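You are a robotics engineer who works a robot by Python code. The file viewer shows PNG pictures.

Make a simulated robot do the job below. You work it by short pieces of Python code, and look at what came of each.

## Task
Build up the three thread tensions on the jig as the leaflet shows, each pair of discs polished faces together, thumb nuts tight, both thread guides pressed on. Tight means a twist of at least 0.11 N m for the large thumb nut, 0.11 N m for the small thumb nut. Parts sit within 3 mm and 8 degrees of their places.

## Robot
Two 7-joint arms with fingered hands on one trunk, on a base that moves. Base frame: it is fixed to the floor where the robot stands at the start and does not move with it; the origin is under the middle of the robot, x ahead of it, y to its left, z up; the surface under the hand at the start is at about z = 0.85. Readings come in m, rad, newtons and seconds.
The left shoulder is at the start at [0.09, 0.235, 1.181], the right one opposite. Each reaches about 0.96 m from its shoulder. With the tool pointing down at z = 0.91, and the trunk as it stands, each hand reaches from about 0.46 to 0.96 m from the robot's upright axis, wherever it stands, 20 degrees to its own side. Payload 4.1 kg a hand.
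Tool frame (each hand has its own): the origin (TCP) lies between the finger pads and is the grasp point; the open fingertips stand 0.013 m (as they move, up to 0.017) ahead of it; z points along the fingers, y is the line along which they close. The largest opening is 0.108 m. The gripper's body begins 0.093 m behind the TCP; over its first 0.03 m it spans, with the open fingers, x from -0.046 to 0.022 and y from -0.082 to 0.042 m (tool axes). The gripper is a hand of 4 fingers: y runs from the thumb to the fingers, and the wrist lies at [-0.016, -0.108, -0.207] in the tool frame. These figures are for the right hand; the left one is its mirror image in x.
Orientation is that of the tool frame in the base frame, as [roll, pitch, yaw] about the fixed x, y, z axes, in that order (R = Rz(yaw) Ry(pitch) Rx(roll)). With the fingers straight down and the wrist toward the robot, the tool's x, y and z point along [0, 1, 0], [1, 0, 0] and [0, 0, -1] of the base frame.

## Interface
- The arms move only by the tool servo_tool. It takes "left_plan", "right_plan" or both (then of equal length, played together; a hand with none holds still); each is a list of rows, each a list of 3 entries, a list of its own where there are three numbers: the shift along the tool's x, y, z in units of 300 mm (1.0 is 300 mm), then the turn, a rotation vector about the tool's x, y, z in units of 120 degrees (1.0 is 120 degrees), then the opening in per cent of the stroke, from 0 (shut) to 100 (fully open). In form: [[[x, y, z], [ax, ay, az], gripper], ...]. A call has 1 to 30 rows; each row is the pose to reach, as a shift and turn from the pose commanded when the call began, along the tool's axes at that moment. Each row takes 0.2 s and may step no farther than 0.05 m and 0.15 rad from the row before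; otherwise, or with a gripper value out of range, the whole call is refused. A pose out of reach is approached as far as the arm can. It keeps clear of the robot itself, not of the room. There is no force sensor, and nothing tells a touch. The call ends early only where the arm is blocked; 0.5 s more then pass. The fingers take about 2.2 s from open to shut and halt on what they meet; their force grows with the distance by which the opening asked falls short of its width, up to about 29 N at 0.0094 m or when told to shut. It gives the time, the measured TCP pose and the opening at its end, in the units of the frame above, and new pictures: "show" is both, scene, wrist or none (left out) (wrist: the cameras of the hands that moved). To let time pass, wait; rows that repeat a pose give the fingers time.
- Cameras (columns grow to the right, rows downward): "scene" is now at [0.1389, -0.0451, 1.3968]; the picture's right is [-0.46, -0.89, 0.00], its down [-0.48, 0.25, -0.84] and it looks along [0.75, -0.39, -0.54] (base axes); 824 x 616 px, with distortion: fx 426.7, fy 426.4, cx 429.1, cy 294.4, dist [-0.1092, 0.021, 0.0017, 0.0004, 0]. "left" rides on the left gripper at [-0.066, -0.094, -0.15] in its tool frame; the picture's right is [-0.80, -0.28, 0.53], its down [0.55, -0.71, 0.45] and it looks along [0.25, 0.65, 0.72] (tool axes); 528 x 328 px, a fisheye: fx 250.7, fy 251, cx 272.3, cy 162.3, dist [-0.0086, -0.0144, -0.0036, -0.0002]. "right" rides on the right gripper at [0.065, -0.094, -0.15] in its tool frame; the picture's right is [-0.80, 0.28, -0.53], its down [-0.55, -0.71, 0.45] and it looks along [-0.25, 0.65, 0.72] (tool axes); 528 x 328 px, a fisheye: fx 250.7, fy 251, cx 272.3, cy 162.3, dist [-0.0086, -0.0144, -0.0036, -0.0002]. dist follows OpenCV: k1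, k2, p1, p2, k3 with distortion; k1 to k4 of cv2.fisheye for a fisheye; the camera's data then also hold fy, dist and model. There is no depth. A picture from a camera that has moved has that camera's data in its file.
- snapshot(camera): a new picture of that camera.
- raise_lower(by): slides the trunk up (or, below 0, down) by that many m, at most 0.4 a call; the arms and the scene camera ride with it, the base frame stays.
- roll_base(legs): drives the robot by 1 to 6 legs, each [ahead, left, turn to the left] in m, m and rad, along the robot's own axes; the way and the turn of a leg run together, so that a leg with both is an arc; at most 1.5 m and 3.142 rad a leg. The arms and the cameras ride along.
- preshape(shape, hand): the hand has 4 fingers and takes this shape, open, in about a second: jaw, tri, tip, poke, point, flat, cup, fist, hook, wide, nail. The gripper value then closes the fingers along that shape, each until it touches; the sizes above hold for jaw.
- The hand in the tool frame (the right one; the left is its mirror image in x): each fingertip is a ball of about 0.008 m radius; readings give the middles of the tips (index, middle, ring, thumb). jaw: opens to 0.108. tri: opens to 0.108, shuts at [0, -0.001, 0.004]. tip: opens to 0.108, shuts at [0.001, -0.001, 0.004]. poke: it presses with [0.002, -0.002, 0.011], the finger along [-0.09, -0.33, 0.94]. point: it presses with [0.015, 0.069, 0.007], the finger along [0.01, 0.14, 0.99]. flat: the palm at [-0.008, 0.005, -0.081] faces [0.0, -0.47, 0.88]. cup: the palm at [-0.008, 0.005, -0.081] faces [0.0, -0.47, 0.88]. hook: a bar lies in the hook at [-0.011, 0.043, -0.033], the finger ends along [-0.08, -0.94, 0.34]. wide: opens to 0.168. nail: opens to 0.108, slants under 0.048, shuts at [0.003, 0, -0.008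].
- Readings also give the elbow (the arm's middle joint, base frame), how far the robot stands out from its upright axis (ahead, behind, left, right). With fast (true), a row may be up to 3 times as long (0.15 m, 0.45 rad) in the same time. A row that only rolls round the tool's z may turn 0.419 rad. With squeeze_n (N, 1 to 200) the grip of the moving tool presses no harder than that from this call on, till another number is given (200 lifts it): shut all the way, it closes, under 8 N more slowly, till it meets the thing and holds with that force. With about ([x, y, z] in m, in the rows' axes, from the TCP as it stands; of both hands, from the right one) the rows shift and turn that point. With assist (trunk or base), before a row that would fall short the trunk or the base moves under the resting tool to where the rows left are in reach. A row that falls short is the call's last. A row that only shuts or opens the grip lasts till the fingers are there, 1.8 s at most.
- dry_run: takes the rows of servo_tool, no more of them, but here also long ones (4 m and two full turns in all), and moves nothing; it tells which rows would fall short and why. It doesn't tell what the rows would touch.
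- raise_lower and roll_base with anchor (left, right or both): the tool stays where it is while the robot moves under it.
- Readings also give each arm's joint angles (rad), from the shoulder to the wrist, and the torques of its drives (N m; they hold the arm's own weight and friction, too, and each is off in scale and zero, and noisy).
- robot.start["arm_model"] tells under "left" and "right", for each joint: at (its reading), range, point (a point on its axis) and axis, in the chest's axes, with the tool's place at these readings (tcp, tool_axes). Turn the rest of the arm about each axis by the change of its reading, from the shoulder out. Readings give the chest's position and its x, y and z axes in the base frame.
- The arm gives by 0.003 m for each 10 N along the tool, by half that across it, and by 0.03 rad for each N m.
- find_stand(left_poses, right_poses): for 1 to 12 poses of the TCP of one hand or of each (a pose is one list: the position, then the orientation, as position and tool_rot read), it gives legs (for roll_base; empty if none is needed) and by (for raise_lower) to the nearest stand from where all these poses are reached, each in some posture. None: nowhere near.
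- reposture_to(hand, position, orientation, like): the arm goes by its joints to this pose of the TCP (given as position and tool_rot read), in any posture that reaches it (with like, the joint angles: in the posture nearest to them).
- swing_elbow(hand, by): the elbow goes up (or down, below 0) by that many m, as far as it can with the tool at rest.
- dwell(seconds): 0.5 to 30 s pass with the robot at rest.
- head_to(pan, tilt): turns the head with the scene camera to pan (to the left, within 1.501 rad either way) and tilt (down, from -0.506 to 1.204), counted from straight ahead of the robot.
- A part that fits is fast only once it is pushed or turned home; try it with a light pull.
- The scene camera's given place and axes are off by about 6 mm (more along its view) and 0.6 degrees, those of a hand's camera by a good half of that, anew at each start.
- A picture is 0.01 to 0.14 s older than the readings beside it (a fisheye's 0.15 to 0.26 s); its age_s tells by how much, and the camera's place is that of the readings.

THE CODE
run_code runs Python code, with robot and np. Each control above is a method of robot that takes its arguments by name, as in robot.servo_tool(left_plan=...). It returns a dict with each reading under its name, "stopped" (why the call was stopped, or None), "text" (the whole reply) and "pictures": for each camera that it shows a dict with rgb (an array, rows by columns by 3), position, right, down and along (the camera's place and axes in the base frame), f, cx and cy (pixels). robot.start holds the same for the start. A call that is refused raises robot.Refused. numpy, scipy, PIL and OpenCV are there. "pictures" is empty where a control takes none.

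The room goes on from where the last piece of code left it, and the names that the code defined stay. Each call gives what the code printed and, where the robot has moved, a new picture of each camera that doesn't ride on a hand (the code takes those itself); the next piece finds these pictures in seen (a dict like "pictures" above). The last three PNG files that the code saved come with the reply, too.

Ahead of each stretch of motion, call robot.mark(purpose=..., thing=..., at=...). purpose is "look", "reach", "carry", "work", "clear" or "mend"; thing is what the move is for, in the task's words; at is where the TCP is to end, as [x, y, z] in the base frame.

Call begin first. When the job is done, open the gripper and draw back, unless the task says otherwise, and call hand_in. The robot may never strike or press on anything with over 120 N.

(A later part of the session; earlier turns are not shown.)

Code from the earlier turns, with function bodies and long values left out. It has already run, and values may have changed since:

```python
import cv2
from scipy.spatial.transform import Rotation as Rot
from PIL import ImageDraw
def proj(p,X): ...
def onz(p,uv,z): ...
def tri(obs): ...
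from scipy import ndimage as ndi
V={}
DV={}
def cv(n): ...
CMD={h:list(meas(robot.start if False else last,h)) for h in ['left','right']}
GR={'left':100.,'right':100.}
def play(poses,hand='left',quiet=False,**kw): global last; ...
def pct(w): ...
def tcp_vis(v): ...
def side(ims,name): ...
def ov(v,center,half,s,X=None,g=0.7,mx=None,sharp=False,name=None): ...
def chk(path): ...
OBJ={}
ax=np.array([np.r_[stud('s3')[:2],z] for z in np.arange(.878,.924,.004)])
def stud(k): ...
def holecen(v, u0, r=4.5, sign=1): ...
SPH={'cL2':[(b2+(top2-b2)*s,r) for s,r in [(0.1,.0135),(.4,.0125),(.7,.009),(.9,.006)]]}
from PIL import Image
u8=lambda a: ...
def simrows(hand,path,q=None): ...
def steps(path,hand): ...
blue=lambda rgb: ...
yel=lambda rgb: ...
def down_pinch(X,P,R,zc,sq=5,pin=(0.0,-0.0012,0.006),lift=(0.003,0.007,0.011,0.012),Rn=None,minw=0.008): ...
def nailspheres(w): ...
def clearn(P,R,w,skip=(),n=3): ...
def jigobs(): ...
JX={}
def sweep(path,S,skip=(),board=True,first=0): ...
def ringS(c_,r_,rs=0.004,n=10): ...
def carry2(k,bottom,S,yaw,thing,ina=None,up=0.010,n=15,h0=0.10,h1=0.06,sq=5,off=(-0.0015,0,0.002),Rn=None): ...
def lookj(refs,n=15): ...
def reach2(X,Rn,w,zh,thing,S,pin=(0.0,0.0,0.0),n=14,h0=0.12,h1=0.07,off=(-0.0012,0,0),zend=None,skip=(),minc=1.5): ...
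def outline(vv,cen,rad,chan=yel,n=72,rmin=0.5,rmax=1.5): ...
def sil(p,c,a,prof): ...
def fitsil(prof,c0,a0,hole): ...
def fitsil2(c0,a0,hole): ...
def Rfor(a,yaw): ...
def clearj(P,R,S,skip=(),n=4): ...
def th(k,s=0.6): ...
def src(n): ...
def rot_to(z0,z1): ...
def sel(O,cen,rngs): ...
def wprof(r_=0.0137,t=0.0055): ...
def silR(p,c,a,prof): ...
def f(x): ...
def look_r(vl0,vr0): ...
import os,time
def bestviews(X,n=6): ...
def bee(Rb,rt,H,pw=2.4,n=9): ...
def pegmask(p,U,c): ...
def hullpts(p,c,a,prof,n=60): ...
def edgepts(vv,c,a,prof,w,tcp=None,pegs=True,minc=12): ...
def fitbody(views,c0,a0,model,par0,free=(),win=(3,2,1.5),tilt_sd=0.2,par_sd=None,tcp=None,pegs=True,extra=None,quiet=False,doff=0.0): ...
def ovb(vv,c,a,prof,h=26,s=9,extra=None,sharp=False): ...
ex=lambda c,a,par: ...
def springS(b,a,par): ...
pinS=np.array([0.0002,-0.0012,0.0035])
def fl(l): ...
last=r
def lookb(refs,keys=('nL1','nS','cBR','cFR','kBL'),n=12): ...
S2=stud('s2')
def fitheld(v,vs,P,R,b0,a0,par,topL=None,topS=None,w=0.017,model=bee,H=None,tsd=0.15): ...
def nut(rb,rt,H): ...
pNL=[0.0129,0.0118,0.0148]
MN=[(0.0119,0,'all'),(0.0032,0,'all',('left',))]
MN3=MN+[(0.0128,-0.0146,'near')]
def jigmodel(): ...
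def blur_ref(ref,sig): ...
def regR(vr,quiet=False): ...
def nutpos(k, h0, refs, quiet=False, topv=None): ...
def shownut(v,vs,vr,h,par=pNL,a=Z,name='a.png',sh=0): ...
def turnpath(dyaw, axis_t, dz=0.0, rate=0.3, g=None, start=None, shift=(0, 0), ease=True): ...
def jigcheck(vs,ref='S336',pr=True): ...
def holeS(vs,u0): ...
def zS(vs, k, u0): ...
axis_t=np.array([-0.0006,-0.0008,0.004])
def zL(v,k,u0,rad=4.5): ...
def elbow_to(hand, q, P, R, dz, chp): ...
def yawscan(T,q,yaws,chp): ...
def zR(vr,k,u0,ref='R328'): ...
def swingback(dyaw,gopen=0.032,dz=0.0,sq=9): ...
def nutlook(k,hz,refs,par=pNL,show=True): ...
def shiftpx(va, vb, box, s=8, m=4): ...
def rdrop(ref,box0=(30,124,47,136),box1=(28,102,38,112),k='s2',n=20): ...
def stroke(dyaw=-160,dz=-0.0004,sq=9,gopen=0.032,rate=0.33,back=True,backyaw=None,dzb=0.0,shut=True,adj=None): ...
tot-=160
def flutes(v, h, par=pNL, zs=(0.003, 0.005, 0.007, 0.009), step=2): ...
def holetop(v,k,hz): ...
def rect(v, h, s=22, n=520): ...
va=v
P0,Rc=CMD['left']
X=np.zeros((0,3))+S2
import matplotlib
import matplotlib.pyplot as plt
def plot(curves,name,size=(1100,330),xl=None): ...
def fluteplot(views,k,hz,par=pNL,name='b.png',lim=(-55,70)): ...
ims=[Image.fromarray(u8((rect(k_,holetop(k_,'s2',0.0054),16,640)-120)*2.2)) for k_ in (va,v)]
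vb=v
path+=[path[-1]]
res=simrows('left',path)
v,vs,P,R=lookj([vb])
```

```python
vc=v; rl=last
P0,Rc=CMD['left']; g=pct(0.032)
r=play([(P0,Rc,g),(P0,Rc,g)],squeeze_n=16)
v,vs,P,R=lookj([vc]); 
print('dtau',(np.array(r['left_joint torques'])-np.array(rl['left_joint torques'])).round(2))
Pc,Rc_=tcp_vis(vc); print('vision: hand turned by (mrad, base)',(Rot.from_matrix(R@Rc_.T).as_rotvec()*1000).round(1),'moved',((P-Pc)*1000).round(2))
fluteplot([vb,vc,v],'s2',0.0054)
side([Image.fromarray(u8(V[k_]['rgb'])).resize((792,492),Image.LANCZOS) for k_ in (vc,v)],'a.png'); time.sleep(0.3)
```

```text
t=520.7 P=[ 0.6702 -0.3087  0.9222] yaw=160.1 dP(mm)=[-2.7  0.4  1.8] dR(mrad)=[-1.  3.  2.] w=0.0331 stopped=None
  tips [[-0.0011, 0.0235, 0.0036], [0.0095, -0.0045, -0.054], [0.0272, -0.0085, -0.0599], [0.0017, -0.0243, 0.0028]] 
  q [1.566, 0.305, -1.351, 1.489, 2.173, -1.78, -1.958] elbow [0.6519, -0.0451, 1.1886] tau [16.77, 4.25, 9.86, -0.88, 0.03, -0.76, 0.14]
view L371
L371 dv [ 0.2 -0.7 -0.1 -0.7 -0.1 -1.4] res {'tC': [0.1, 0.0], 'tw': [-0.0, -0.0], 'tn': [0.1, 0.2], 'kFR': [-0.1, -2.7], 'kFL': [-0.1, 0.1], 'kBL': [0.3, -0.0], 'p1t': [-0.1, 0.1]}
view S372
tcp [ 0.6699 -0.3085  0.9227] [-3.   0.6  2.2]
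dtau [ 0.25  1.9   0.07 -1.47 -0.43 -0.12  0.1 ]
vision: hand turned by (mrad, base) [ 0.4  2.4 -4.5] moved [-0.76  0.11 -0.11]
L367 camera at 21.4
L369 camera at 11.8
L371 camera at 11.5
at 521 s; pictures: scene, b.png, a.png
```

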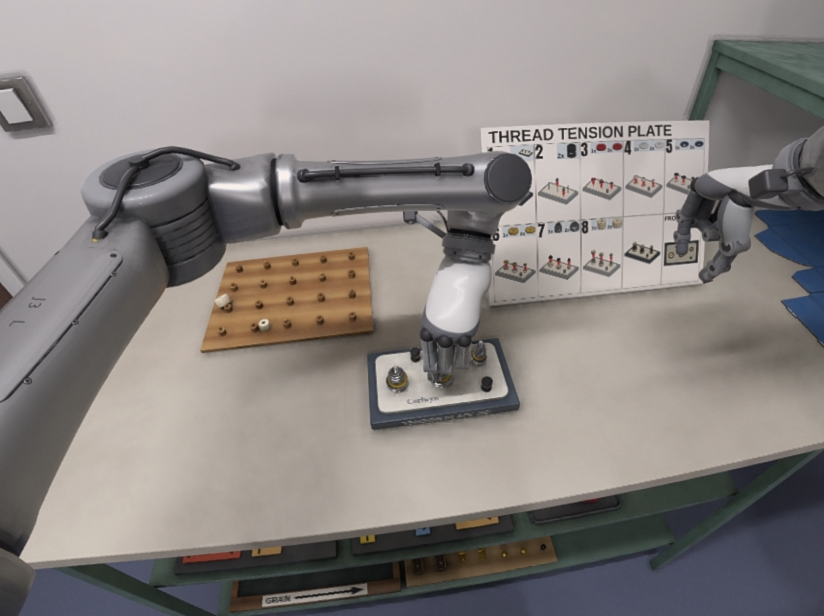

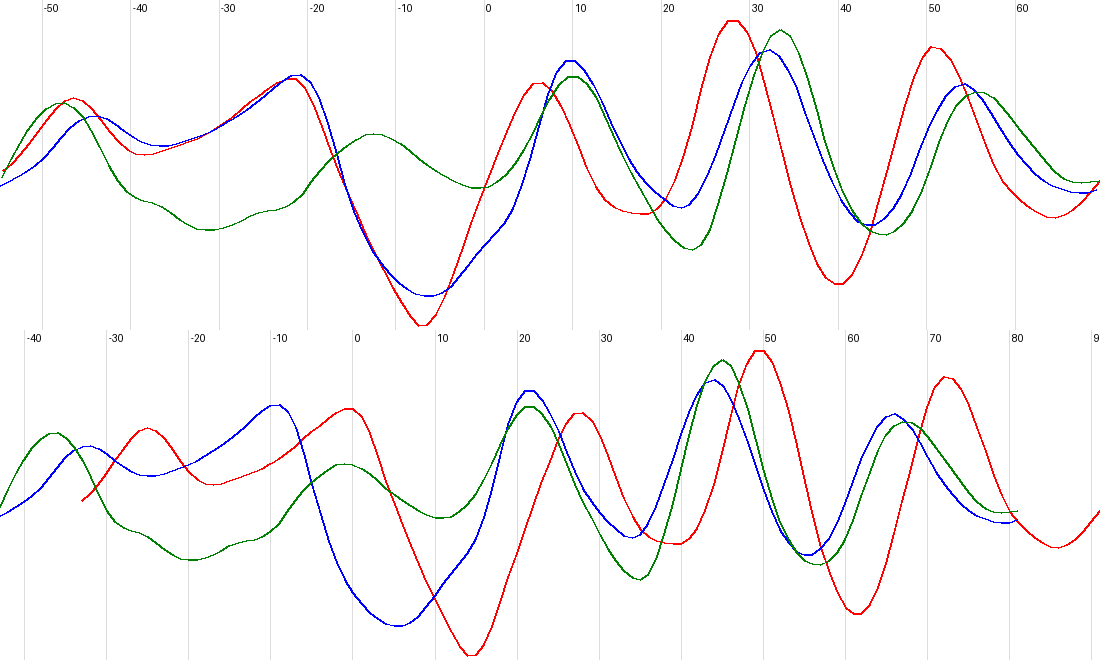

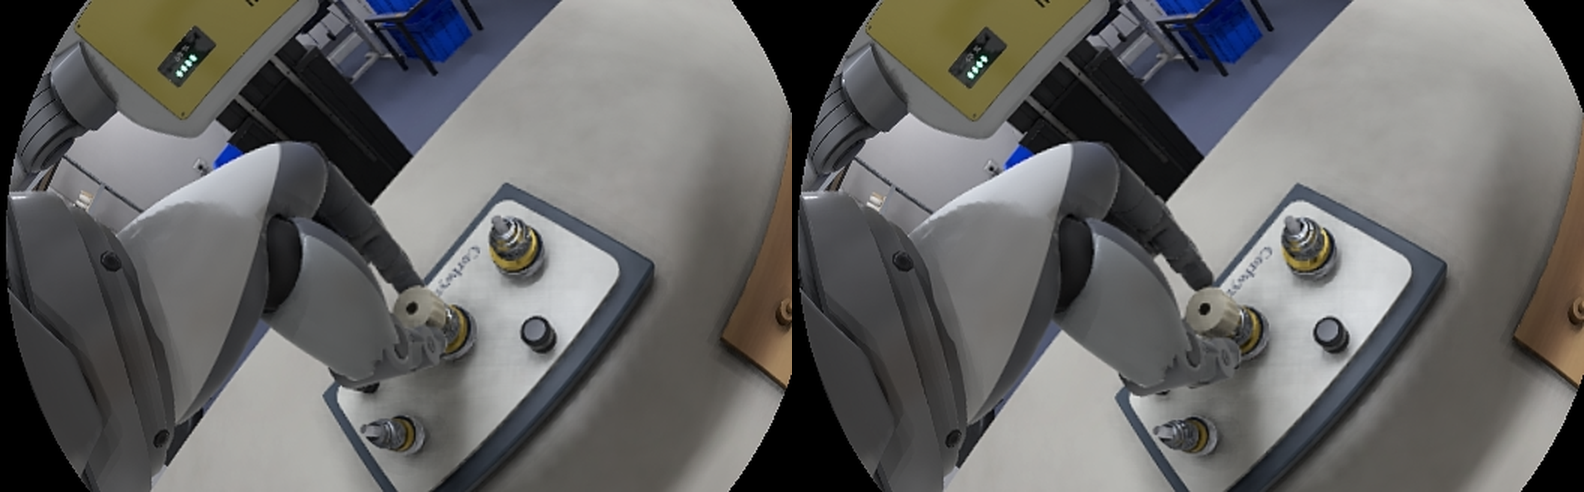

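```python
tot-=22
P0,Rc=CMD['left']; g=GR['left']
bk=turnpath(50,axis_t,rate=0.3,g=g); Pb,Rb,_=bk[-1]
fw=[(Pb,Rb,0)]+turnpath(-28,axis_t,rate=0.12,g=0,start=(Pb,Rb),ease=False); path=bk+fw+[fw[-1]]
res=simrows('left',path); print(np.round(res[1:5],3),steps(path,'left')); assert chk(path)
robot.mark(purpose='work',thing='tighten the large thumb nut on the middle stud',at=path[-1][0].tolist())
r=play(path,squeeze_n=22)
vd=v; v,vs,P,R=lookj(['L365','L367']); jigcheck(vs,'S366')
fluteplot([vd,v],'s2',0.0053)
```

```text
[0.    0.252 0.397 1.187] (0.0, 0.273)
12 every row is in reach
t=524.8 P=[ 0.6718 -0.3082  0.9222] yaw=-177.5 dP(mm)=[-1.3  1.2  1.8] dR(mrad)=[ 3. -0.  8.] w=0.0152 stopped=None
  tips [[-0.0007, 0.0147, 0.0049], [0.0089, -0.0025, -0.0634], [0.0279, -0.0048, -0.0714], [0.0011, -0.0179, 0.0029]] 
  q [1.531, 0.391, -1.33, 1.532, 2.215, -1.597, -1.67] elbow [0.6517, -0.0084, 1.1903] tau [15.91, 3.54, 9.6, -0.58, 0.21, -0.76, 0.04]
view L373
L373 dv [ 0.2  0.2  1.   1.7  0.2 -0.8] res {'tC': [0.1, -0.4], 'tw': [0.1, -0.5], 'tn': [0.1, -0.6], 'kFL': [0.2, -0.2], 'kBL': [-0.2, 0.5], 'p1t': [-0.8, 0.1], 'kFR': [0.8, 0.6], 'p2t': [-0.1, 0.6]}
view S374
tcp [ 0.671  -0.3087  0.9227] [-2.2  0.7  2.2]
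{'FL': (0.0, 0.25, 0.99), 'FR': (0.0, 0.25, 1.0), 'BR': (0.0, 0.25, 1.0), 'g2': (0.0, 0.125, 1.0), 'text': (0.125, 0.25, 0.98), 'leaf': (0.0, 0.375, 0.98), 'leaf2': (-0.125, 0.375, 1.0), 'boardFL': (0.125, 0.25, 0.99)}
L371 camera at 11.5
L373 camera at 33.4
at 525 s; pictures: scene, b.png
```

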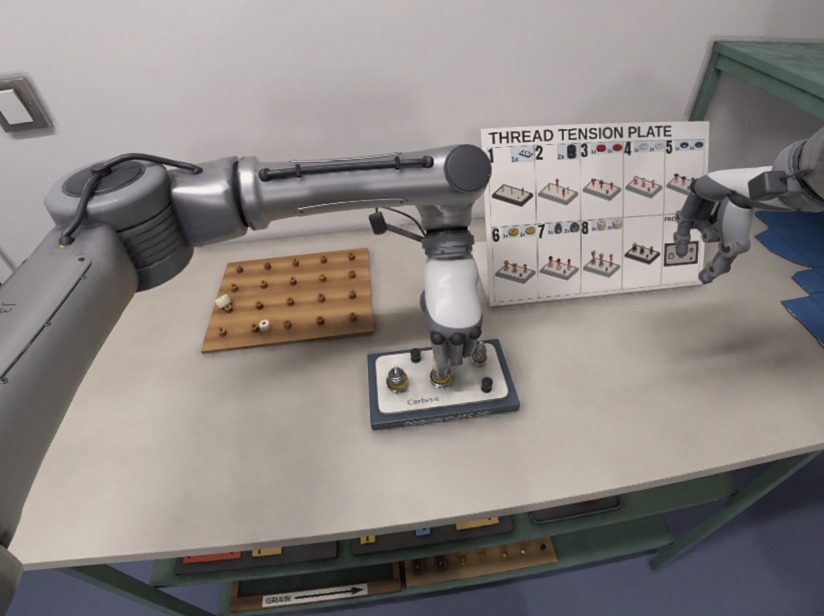

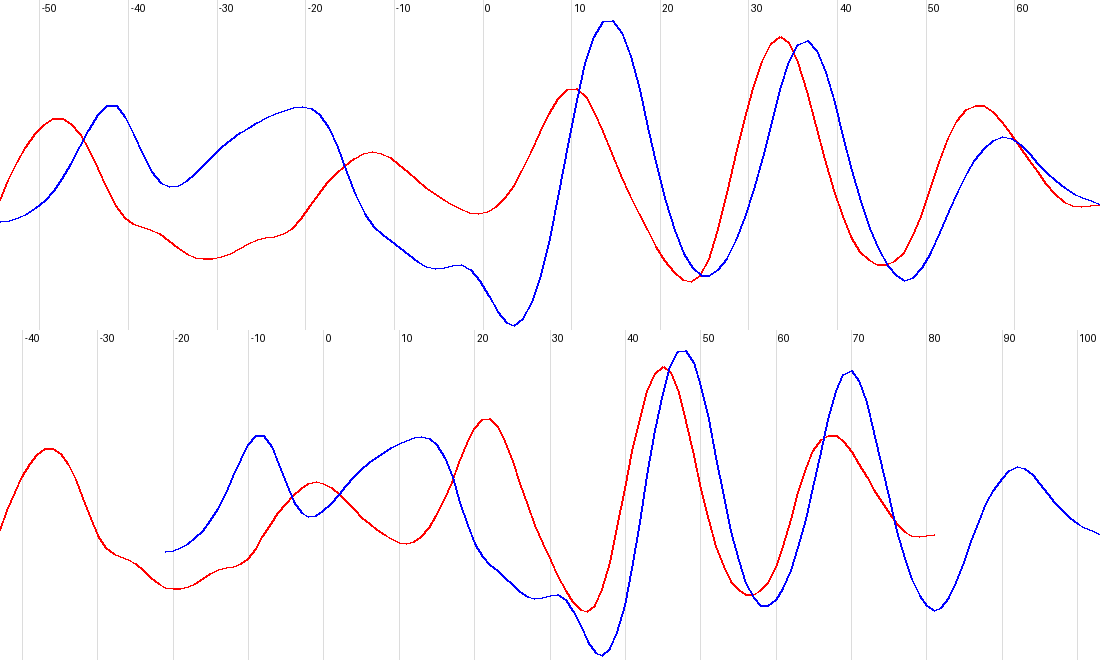

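```python
ve=v
path=turnpath(-12,axis_t,rate=0.07,g=0,ease=False); path+=[path[-1]]
res=simrows('left',path); print(np.round(res[1:5],3)); assert chk(path)
r=play(path,squeeze_n=22)
v,vs,P,R=lookj([ve,'L367']); jigcheck(vs,'S366')
fluteplot([vd,ve,v],'s2',0.0053)
side([ov(k_,S2,(28,28),10,np.zeros((0,3))+S2) for k_ in ('L369',ve,v)],'a.png'); time.sleep(0.3)
```

```text
[0.    0.28  0.28  1.183]
4 every row is in reach
t=526.1 P=[ 0.6717 -0.308   0.9222] yaw=170.6 dP(mm)=[-1.3  1.2  1.8] dR(mrad)=[-1.  6. 10.] w=0.0152 stopped=None
  tips [[-0.0007, 0.0147, 0.0049], [0.0089, -0.0025, -0.0634], [0.0279, -0.0048, -0.0714], [0.0011, -0.0179, 0.0029]] 
  q [1.557, 0.344, -1.34, 1.499, 2.21, -1.702, -1.829] elbow [0.6503, -0.0296, 1.1918] tau [16.2, 2.67, 9.08, -0.19, 0.59, -1.25, -0.05]
view L375
L375 dv [ 0.7  0.1  0.7 -0.1 -0.3 -0.5] res {'tC': [0.3, -0.0], 'tw': [0.3, -0.1], 'tn': [0.3, -0.1], 'kFR': [0.1, -0.0], 'kFL': [-0.3, 0.2], 'kBL': [0.0, -0.4], 'p1t': [-0.3, 0.8], 'p2t': [-0.4, -0.0]}
view S376
tcp [ 0.6709 -0.3087  0.9232] [-2.1  0.6  2.8]
{'FL': (-0.5, -1.25, 0.99), 'FR': (0.25, -1.375, 0.99), 'BR': (0.125, -1.625, 0.99), 'g2': (0.125, -1.625, 0.99), 'text': (-0.125, -1.375, 0.95), 'leaf': (0.125, -1.75, 0.99), 'leaf2': (0.625, -2.0, 1.0), 'boardFL': (-1.125, -1.375, 0.98)}
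L371 camera at 11.5
L373 camera at 33.4
L375 camera at 21.7
L369 org (249, 179) s 10 width 560
L373 org (249, 179) s 10 width 560
L375 org (249, 179) s 10 width 560
at 526 s; pictures: scene, b.png, a.png
```

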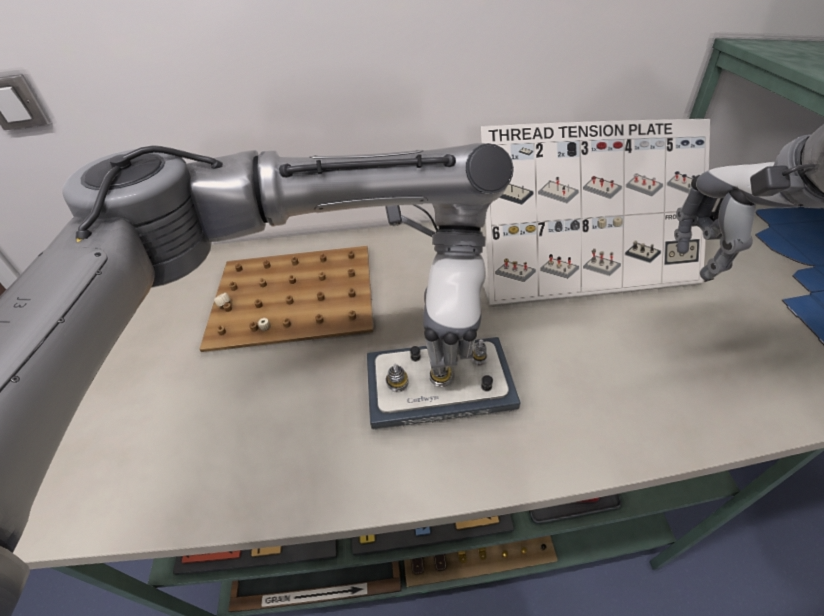

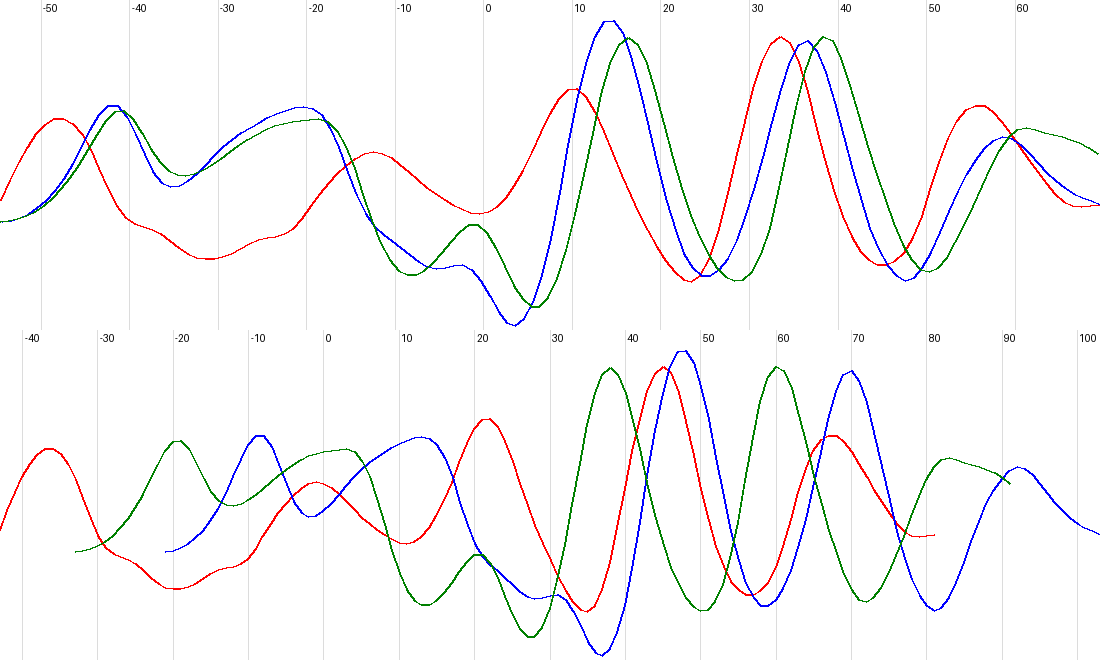

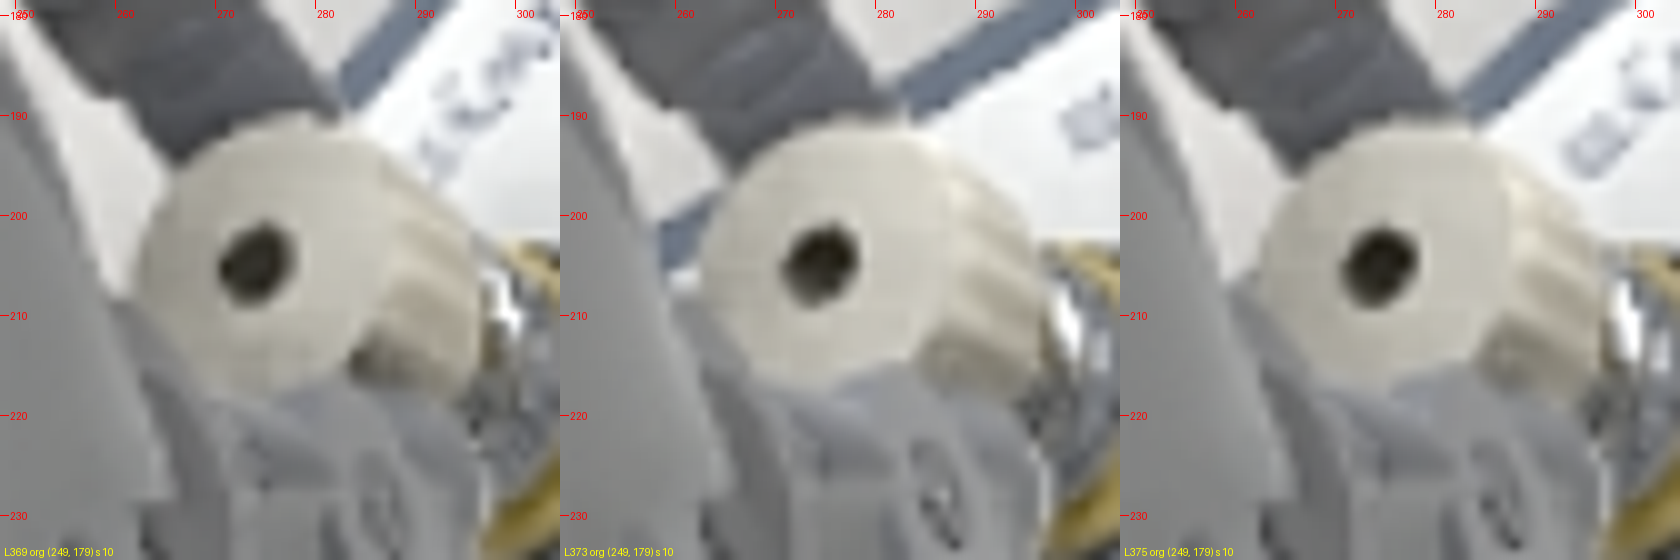

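```python
tot-=40
vc=v; rl=last
P0,Rc=CMD['left']; g=pct(0.034)
robot.mark(purpose='clear',thing='let go of the tightened large thumb nut',at=P0.tolist())
r=play([(P0,Rc,g),(P0,Rc,g)],squeeze_n=22)
v,vs,P,R=lookj([vc]); 
print('dtau',(np.array(r['left_joint torques'])-np.array(rl['left_joint torques'])).round(2))
Pc,Rc_=tcp_vis(vc); print('vision: hand turned by (mrad, base)',(Rot.from_matrix(R@Rc_.T).as_rotvec()*1000).round(1),'moved (tool)',(R.T@(P-Pc)*1000).round(2))
fluteplot([vc,v],'s2',0.0053)
def relpose(va,vb,mask,n=400):
    # rotation and shift of the hand camera between two pictures, from dense matches on still things
    A=cv2.cvtColor(u8(V[va]['rgb']),cv2.COLOR_RGB2GRAY); B=cv2.cvtColor(u8(V[vb]['rgb']),cv2.COLOR_RGB2GRAY)
    p0=cv2.goodFeaturesToTrack(A,n,0.01,5,mask=mask); p1,st,_=cv2.calcOpticalFlowPyrLK(A,B,p0,None,winSize=(11,11),maxLevel=1,criteria=(3,50,0.001))
    ok=st.ravel()==1; return p0[ok,0],p1[ok,0]
im=Image.fromarray(u8(V[v]['rgb'])).resize((1056,656),Image.LANCZOS); im.save('a.png'); time.sleep(0.3)
```

```text
t=527.8 P=[ 0.6695 -0.3095  0.9218] yaw=170.0 dP(mm)=[-3.5 -0.3  1.4] dR(mrad)=[ 2.  4. -0.] w=0.0349 stopped=None
  tips [[-0.0005, 0.0248, 0.0044], [0.0092, -0.0038, -0.0529], [0.0274, -0.0081, -0.0601], [0.0019, -0.0261, 0.0029]] 
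  q [1.557, 0.342, -1.34, 1.499, 2.21, -1.707, -1.834] elbow [0.6515, -0.0299, 1.1909] tau [16.57, 4.56, 9.83, -1.63, 0.06, -0.56, 0.12]
view L377
L377 dv [-0.  -0.1 -0.6  0.4 -0.1 -1.4] res {'tC': [-0.1, 0.1], 'tw': [-0.2, 0.0], 'tn': [-0.2, 0.1], 'kFL': [0.3, -0.2], 'kBL': [0.2, -0.0], 'p1t': [-0.2, 0.3], 'p2t': [1.2, -3.7]}
view S378
tcp [ 0.6698 -0.3086  0.9226] [-3.1  0.6  2.1]
dtau [ 0.37  1.89  0.75 -1.44 -0.53  0.69  0.17]
vision: hand turned by (mrad, base) [ 1.1  1.2 -8.2] moved (tool) [0.15 1.06 0.66]
L375 camera at 21.7
L377 camera at 21.2
at 528 s; pictures: scene, b.png, a.png
```

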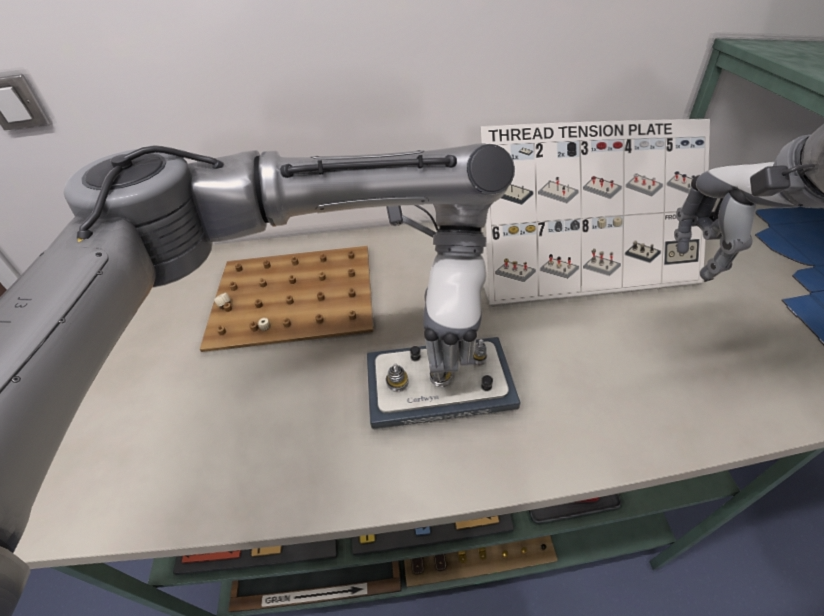

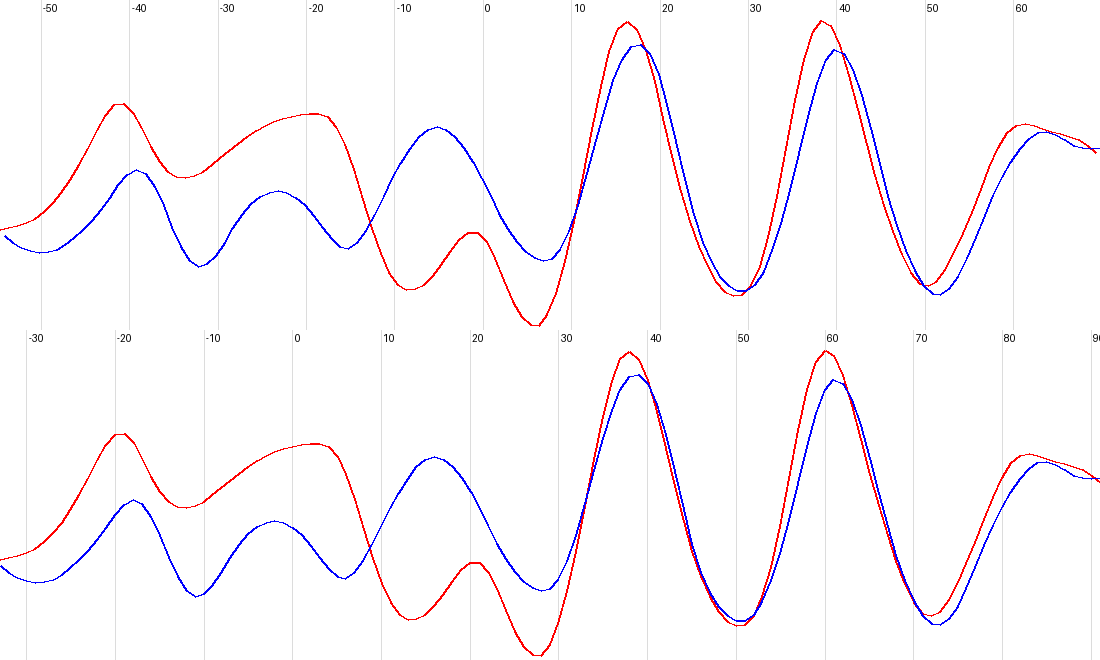

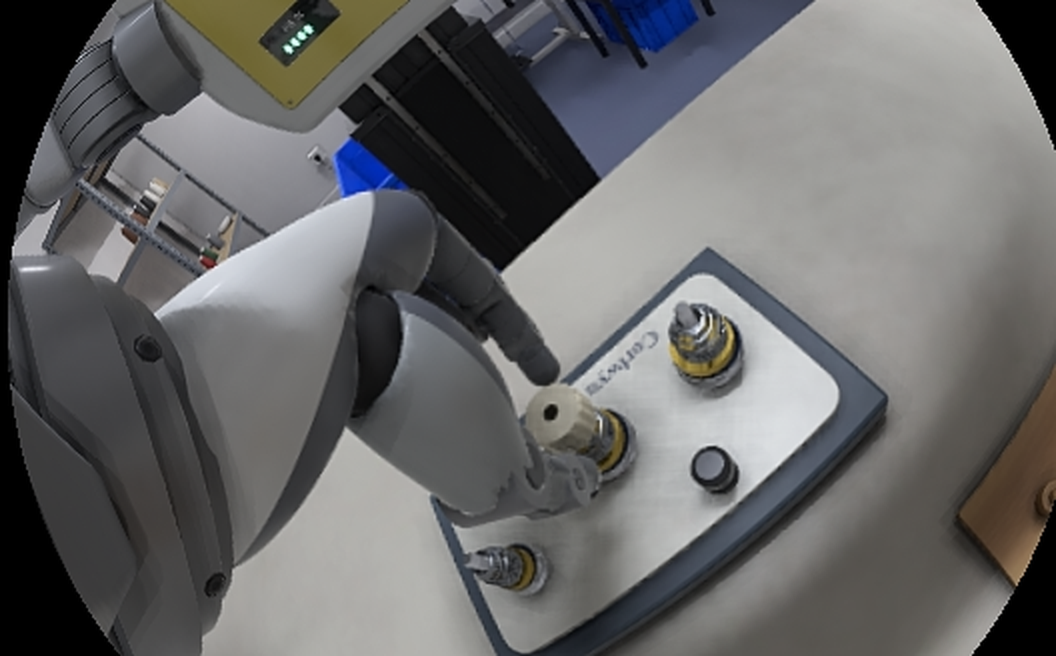

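```python
JX['n2']=(S2[:2].copy(),0.013,0.9285)
print(OBJ['nL2'],OBJ['peg10'],OBJ['pin10'],SPH.keys())
c=np.array([0.890,0.060,0.870])
L=[]
for k_,p_ in V.items():
    try: p=cv(k_)
    except Exception: continue
    d=np.linalg.norm(p['position']-c); 
    if (c-p['position'])@p['along']<0.3*d: continue
    u_=proj(p,c)[0]; H,W=p['rgb'].shape[:2]
    if 10<u_[0]<W-10 and 10<u_[1]<H-10 and p_['cam']!='scene':
        e=p['position']-c; L.append((round(d,3),k_,u_.round(0).tolist(),round(np.degrees(np.arctan2(e[1],e[0]))),round(np.degrees(np.arcsin(e[2]/d)))))
for l in sorted(L)[:30]: print(l)
print(pNL)
```

```text
(array([0.89, 0.06]), 0.015, 0.884) (array([0.8742, 0.0492]), 0.0065, 0.868) (array([0.8742, 0.0492]), 0.0025, 0.875) dict_keys([])
(np.float64(0.161), 'L118', [387.0, 279.0], -163, 83)
(np.float64(0.177), 'L43', [294.0, 311.0], -149, 63)
(np.float64(0.178), 'L45', [295.0, 311.0], -149, 63)
(np.float64(0.18), 'L116', [393.0, 278.0], -167, 84)
(np.float64(0.197), 'L41', [306.0, 310.0], -149, 65)
(np.float64(0.201), 'L76', [245.0, 290.0], -168, 52)
(np.float64(0.215), 'L74', [259.0, 290.0], -169, 55)
(np.float64(0.229), 'L64', [215.0, 256.0], 152, 44)
(np.float64(0.234), 'L314', [268.0, 271.0], -70, 36)
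(np.float64(0.244), 'L312', [276.0, 270.0], -70, 38)
(np.float64(0.244), 'L62', [230.0, 258.0], 151, 47)
(np.float64(0.272), 'L86', [173.0, 286.0], -146, 36)
(np.float64(0.284), 'L84', [186.0, 288.0], -146, 39)
(np.float64(0.345), 'L4', [138.0, 251.0], -118, 27)
(np.float64(0.346), 'L3', [139.0, 251.0], -118, 27)
(np.float64(0.38), 'L2', [170.0, 258.0], -119, 34)
(np.float64(0.398), 'L295', [143.0, 222.0], -99, 26)
(np.float64(0.401), 'L293', [145.0, 222.0], -99, 27)
(np.float64(0.52), 'L1', [283.0, 227.0], -141, 56)
(np.float64(0.548), 'L231', [166.0, 308.0], -137, 15)
(np.float64(0.553), 'L0', [360.0, 121.0], 169, 51)
(np.float64(0.553), 'L233', [172.0, 309.0], -137, 16)
(np.float64(0.554), 'L346', [109.0, 272.0], -130, 22)
(np.float64(0.554), 'L351', [108.0, 273.0], -130, 22)
(np.float64(0.555), 'L343', [108.0, 272.0], -130, 22)
(np.float64(0.555), 'L362', [107.0, 268.0], -130, 22)
(np.float64(0.556), 'L229', [176.0, 310.0], -137, 17)
(np.float64(0.556), 'L357', [108.0, 270.0], -130, 22)
(np.float64(0.645), 'R182', [176.0, 198.0], -107, 23)
(np.float64(0.645), 'R185', [176.0, 198.0], -107, 23)
[0.0129, 0.0118, 0.0148]
at 528 s; pictures: none, as the robot has not moved
```

```python
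vv=['L118','L45','L76','L64','L314','L86']
E=np.zeros((0,3))+c
side([ov(k_,c,26,10,E,sharp=False) for k_ in vv[:3]],'a.png'); side([ov(k_,c,22,12,E) for k_ in vv[3:]],'b.png')
side([ov(k_,c,16,16,E,sharp=True) for k_ in ('S143','S378')],'c.png'); time.sleep(0.3)
print({k_:np.round(DV[k_],4) if k_ in DV else None for k_ in vv})
```

```text
L118 org (360, 253) s 10 width 520
L45 org (268, 284) s 10 width 520
L76 org (218, 264) s 10 width 520
L64 org (193, 233) s 12 width 528
L314 org (245, 248) s 12 width 528
L86 org (150, 264) s 12 width 528
S143 org (207, 282) s 16 width 512
S378 org (207, 282) s 16 width 512
{'L118': array([-0.0005,  0.0008, -0.0004,  0.0001,  0.0005,  0.0005]), 'L45': None, 'L76': array([ 0.0003,  0.0012,  0.0002, -0.0003, -0.0008,  0.0001]), 'L64': array([ 0.0005,  0.0025,  0.0018, -0.0003, -0.    ,  0.0003]), 'L314': array([0., 0., 0., 0., 0., 0.]), 'L86': array([-0.    ,  0.0008, -0.0007,  0.0013,  0.0004, -0.0009])}
at 528 s; pictures: a.png, b.png, c.png
```

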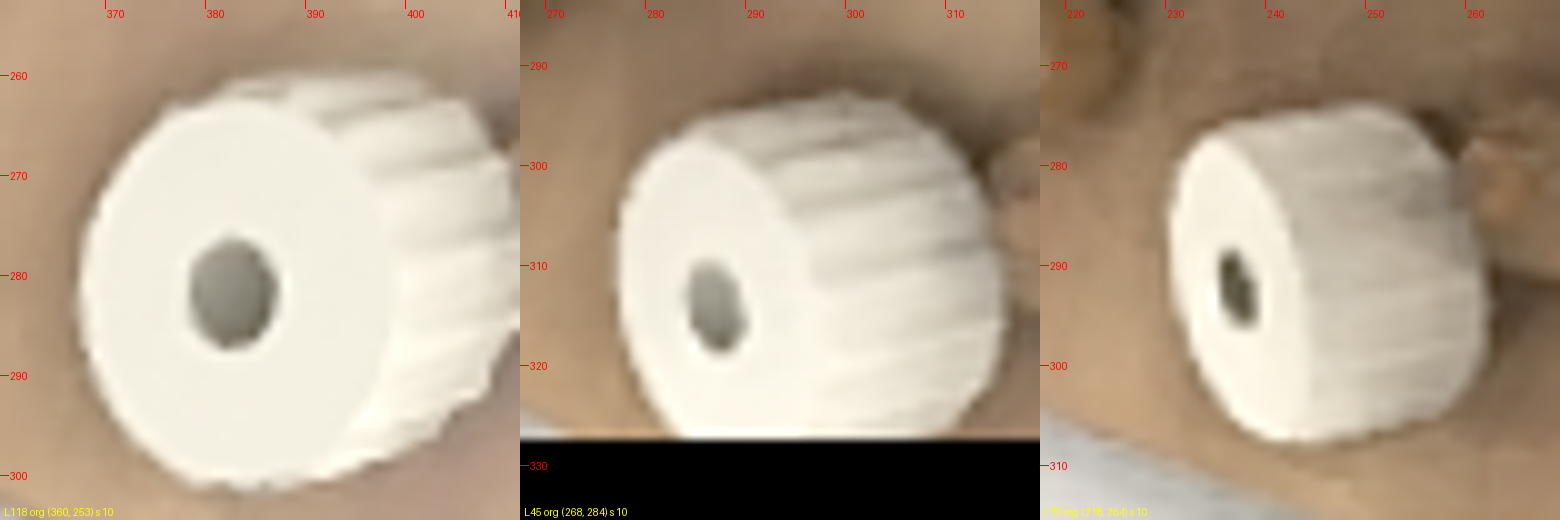

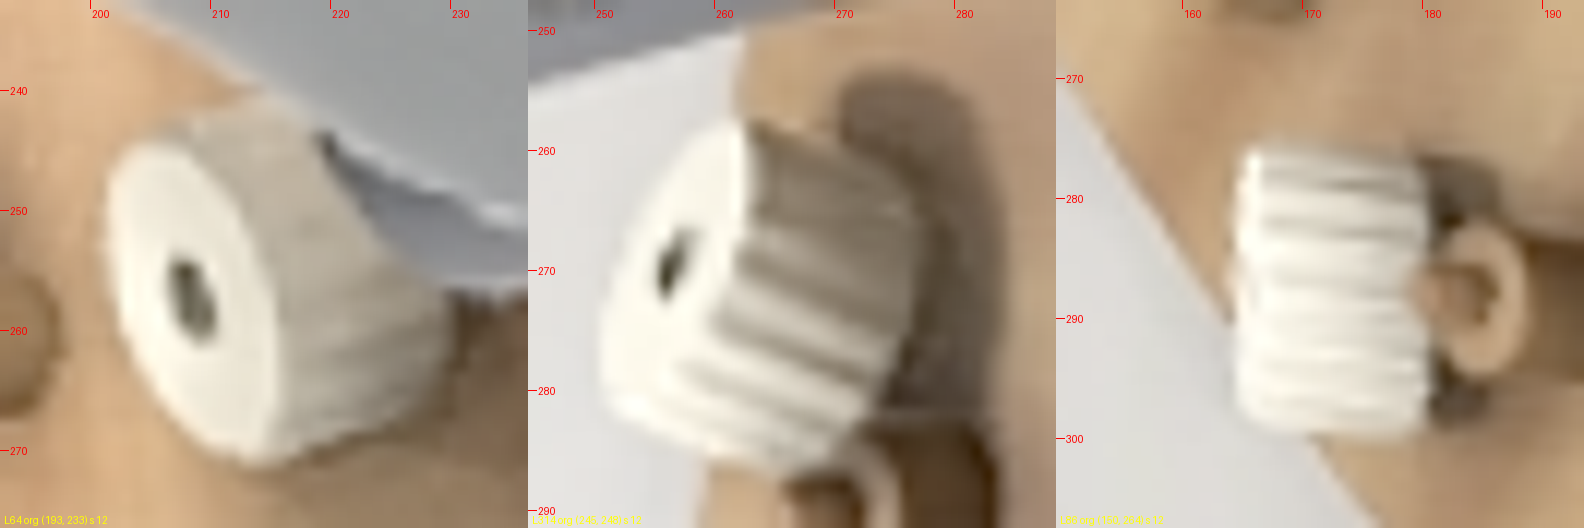

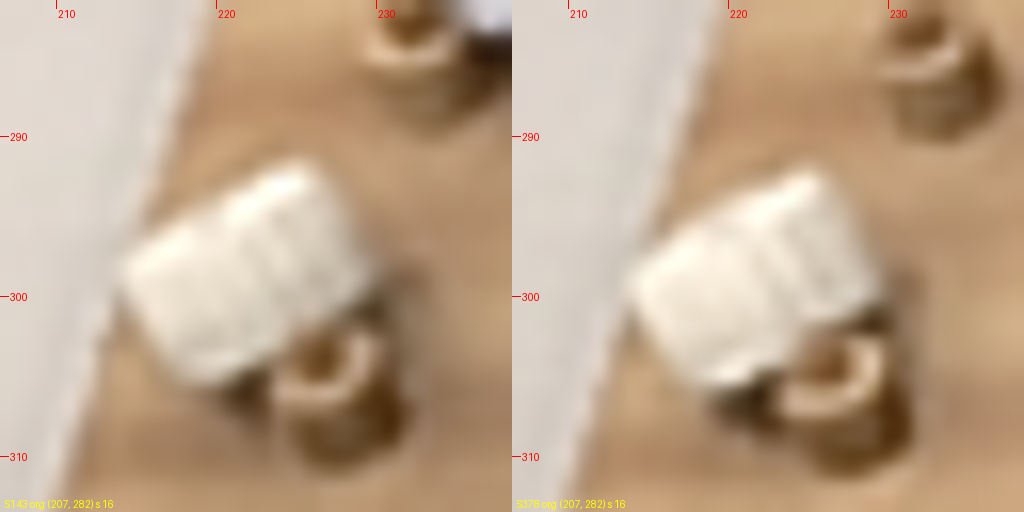

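```python
ob=[(cv('L118'),np.array([382.7,281.8])),(cv('L76'),np.array([237.2,292.3])),(cv('L64'),np.array([208.5,257.7])),(cv('L314'),np.array([256.5,269.7])),(cv('L45'),np.array([287.0,314.2]))]
hN,e=tri(ob); print(hN,np.round(e,1).tolist())
a0=np.array([np.sin(0.65)*np.cos(0.7),np.sin(0.65)*np.sin(0.7),np.cos(0.65)]); c0=hN-a0*0.0148
views=['L118','L76','L314','L86','S378']
cN,aN,par=fitbody(views,c0,a0,nut,pNL,pegs=False,doff=1.0,extra=lambda c,a,par:(c+a*par[2]-hN)/0.0005)
cN2,aN2,par2=fitbody(views,cN,aN,nut,[0.01235,0.01235,0.0148],free=(0,1,2),pegs=False,doff=1.0,extra=lambda c,a,par:(c+a*par[2]-hN)/0.0005)
print('azimuth',np.degrees(np.arctan2(aN[1],aN[0])),'lowest point z',cN[2]-0.0129*np.hypot(*aN[:2]))
side([ovb(k_,cN,aN,nut(*pNL),h=24,s=8) for k_ in views[:4]],'a.png'); side([ovb('S378',cN,aN,nut(*pNL),h=14,s=16,sharp=True)],'b.png'); time.sleep(0.3)
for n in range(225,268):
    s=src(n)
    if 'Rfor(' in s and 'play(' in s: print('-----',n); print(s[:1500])
```

```text
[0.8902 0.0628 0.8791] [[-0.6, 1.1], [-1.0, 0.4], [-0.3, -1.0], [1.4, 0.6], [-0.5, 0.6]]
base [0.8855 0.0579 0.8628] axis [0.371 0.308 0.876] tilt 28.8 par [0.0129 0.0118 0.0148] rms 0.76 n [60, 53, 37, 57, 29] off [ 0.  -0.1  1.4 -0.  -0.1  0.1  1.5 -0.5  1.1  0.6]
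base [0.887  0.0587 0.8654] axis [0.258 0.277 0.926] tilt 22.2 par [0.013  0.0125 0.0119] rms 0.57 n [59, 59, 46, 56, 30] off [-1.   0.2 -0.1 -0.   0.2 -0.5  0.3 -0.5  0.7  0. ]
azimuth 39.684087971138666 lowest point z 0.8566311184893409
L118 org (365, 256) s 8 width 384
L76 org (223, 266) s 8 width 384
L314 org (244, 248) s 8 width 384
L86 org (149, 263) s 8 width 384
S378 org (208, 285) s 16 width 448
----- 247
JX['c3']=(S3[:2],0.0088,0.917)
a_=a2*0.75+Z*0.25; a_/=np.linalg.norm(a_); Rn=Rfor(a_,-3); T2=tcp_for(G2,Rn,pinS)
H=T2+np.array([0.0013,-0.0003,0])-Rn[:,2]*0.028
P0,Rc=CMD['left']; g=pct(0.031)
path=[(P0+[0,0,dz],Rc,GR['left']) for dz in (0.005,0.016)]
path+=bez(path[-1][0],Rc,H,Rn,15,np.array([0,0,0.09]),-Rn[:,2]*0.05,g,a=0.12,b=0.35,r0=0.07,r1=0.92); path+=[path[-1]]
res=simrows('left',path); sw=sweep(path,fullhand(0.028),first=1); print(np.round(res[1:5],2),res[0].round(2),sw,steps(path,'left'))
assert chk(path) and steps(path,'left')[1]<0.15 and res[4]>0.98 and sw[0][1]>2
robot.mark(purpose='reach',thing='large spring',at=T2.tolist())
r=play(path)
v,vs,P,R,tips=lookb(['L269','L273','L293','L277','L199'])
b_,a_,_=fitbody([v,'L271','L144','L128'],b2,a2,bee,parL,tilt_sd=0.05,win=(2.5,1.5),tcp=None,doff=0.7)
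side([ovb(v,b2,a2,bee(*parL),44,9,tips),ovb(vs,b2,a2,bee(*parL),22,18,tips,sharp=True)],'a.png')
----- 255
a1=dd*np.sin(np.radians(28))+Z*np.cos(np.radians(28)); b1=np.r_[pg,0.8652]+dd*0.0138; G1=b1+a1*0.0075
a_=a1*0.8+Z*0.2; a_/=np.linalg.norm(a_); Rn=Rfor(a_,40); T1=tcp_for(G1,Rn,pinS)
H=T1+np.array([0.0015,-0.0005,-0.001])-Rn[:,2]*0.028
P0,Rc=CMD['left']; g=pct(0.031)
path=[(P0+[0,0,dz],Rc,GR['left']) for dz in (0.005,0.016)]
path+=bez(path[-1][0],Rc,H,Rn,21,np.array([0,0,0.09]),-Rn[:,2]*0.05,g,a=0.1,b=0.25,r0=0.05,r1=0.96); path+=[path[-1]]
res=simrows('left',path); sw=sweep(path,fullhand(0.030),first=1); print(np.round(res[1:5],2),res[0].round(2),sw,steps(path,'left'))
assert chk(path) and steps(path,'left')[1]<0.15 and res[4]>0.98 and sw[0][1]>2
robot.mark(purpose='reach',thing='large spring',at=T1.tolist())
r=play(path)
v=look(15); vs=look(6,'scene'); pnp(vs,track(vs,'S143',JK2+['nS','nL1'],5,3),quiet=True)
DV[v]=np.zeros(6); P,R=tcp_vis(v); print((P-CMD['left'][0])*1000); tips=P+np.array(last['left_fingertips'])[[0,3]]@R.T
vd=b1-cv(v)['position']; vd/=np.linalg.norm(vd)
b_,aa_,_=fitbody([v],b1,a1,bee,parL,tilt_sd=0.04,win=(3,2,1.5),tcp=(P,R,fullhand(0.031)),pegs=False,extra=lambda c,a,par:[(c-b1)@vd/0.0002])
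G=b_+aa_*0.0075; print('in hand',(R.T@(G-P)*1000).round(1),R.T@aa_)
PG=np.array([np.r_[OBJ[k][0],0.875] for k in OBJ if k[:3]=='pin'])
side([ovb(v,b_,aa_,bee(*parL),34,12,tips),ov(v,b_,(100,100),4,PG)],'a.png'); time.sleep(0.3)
at 528 s; pictures: a.png, b.png
```

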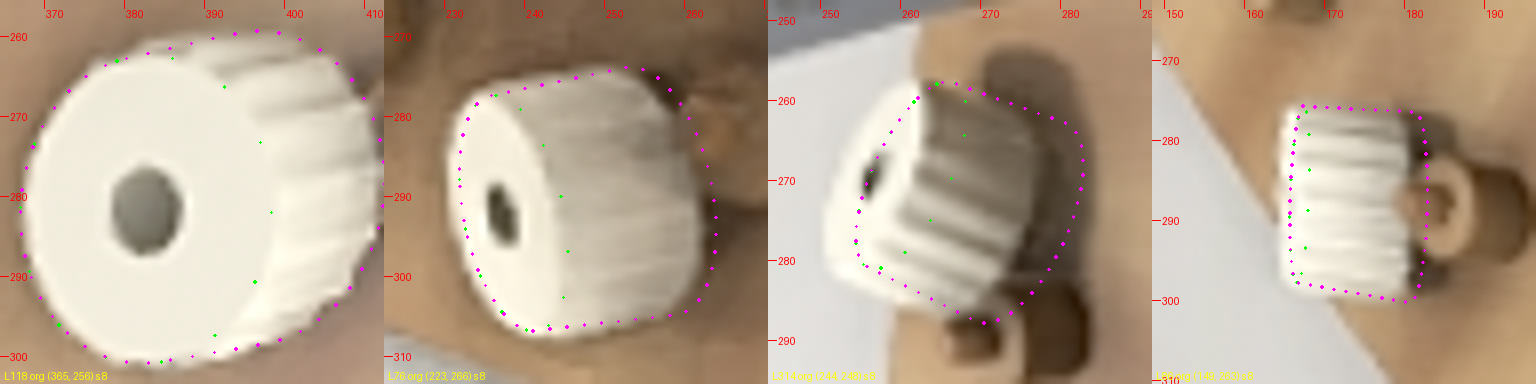

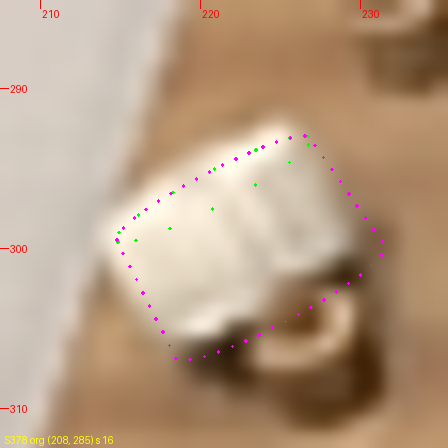

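```python
print(MN,MN3,pinS)
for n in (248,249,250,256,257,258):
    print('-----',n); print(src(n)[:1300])
```

```text
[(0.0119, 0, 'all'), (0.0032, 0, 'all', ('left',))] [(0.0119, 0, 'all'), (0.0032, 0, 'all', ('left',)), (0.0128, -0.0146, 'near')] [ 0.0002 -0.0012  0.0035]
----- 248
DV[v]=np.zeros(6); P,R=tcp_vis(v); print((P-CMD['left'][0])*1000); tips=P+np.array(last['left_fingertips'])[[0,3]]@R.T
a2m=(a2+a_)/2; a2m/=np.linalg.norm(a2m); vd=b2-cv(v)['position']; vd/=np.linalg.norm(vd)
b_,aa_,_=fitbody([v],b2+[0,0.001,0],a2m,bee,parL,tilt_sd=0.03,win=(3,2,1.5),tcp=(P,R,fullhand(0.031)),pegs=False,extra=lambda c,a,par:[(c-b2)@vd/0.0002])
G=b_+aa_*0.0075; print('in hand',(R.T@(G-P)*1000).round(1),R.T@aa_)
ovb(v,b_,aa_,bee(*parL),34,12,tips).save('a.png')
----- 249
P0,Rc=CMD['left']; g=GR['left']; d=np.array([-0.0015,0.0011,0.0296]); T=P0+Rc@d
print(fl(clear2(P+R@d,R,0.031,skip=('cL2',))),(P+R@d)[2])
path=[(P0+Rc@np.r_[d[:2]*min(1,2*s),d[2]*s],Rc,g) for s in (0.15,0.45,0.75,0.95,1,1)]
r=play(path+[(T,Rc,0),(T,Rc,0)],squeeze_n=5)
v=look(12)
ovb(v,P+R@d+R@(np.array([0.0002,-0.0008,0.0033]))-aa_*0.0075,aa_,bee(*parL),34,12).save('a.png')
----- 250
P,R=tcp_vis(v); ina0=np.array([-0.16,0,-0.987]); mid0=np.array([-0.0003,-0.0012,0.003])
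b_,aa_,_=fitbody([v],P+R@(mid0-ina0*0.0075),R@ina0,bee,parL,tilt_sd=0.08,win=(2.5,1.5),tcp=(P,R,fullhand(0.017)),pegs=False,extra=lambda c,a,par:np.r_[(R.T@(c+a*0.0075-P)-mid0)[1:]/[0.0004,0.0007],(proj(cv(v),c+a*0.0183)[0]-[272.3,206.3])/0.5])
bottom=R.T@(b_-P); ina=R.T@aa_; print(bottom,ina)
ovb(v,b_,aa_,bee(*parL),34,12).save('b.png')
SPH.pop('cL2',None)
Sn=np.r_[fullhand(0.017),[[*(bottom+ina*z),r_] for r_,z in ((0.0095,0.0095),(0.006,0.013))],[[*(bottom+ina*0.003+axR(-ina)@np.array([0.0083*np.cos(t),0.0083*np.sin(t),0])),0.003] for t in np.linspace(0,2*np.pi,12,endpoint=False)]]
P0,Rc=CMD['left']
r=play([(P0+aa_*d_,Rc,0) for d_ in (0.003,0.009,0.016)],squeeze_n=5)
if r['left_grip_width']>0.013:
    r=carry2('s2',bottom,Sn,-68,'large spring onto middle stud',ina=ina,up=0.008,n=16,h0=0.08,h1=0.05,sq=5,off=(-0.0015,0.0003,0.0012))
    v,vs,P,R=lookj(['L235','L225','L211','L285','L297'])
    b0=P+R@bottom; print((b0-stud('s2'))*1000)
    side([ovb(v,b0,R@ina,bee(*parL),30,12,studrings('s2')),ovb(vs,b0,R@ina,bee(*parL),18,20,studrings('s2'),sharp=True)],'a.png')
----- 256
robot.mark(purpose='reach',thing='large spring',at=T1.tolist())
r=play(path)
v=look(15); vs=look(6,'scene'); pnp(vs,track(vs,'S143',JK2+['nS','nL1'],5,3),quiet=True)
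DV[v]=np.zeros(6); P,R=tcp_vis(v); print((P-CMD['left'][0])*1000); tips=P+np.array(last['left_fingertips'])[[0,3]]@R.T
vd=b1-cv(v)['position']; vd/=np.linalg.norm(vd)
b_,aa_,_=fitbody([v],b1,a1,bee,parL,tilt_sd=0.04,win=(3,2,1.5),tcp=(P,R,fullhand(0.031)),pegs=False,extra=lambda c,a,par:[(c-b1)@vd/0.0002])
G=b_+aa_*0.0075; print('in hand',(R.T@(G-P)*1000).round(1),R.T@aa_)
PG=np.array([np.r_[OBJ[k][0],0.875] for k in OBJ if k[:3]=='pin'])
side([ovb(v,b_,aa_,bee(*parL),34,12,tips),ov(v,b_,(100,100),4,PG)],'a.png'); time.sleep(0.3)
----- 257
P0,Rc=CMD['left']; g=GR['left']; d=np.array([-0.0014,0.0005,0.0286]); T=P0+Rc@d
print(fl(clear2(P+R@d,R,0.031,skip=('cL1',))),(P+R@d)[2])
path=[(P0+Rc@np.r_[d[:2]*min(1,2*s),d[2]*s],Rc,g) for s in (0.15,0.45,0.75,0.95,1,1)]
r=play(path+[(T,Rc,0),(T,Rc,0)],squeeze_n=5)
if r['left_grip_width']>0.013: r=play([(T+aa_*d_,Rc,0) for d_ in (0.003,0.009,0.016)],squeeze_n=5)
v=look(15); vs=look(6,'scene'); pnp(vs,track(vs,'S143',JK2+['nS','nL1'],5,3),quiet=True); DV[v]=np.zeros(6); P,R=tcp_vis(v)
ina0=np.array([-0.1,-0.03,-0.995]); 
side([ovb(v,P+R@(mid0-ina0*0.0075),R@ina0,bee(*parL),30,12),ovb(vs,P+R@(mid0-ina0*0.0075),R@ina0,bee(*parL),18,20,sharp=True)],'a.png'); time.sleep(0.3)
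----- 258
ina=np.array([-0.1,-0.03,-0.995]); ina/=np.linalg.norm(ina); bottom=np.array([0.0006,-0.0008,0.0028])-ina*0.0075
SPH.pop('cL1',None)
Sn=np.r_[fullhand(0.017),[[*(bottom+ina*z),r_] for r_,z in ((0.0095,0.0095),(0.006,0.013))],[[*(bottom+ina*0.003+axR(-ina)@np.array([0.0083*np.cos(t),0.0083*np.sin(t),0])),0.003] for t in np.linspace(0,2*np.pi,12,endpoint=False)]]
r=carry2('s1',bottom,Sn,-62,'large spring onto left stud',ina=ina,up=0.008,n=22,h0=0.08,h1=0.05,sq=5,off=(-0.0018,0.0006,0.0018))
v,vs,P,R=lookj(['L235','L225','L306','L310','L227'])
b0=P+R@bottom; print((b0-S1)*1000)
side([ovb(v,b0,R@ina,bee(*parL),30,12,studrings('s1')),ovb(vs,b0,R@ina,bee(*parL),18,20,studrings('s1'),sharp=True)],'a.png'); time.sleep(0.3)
at 528 s; pictures: none, as the robot has not moved
```

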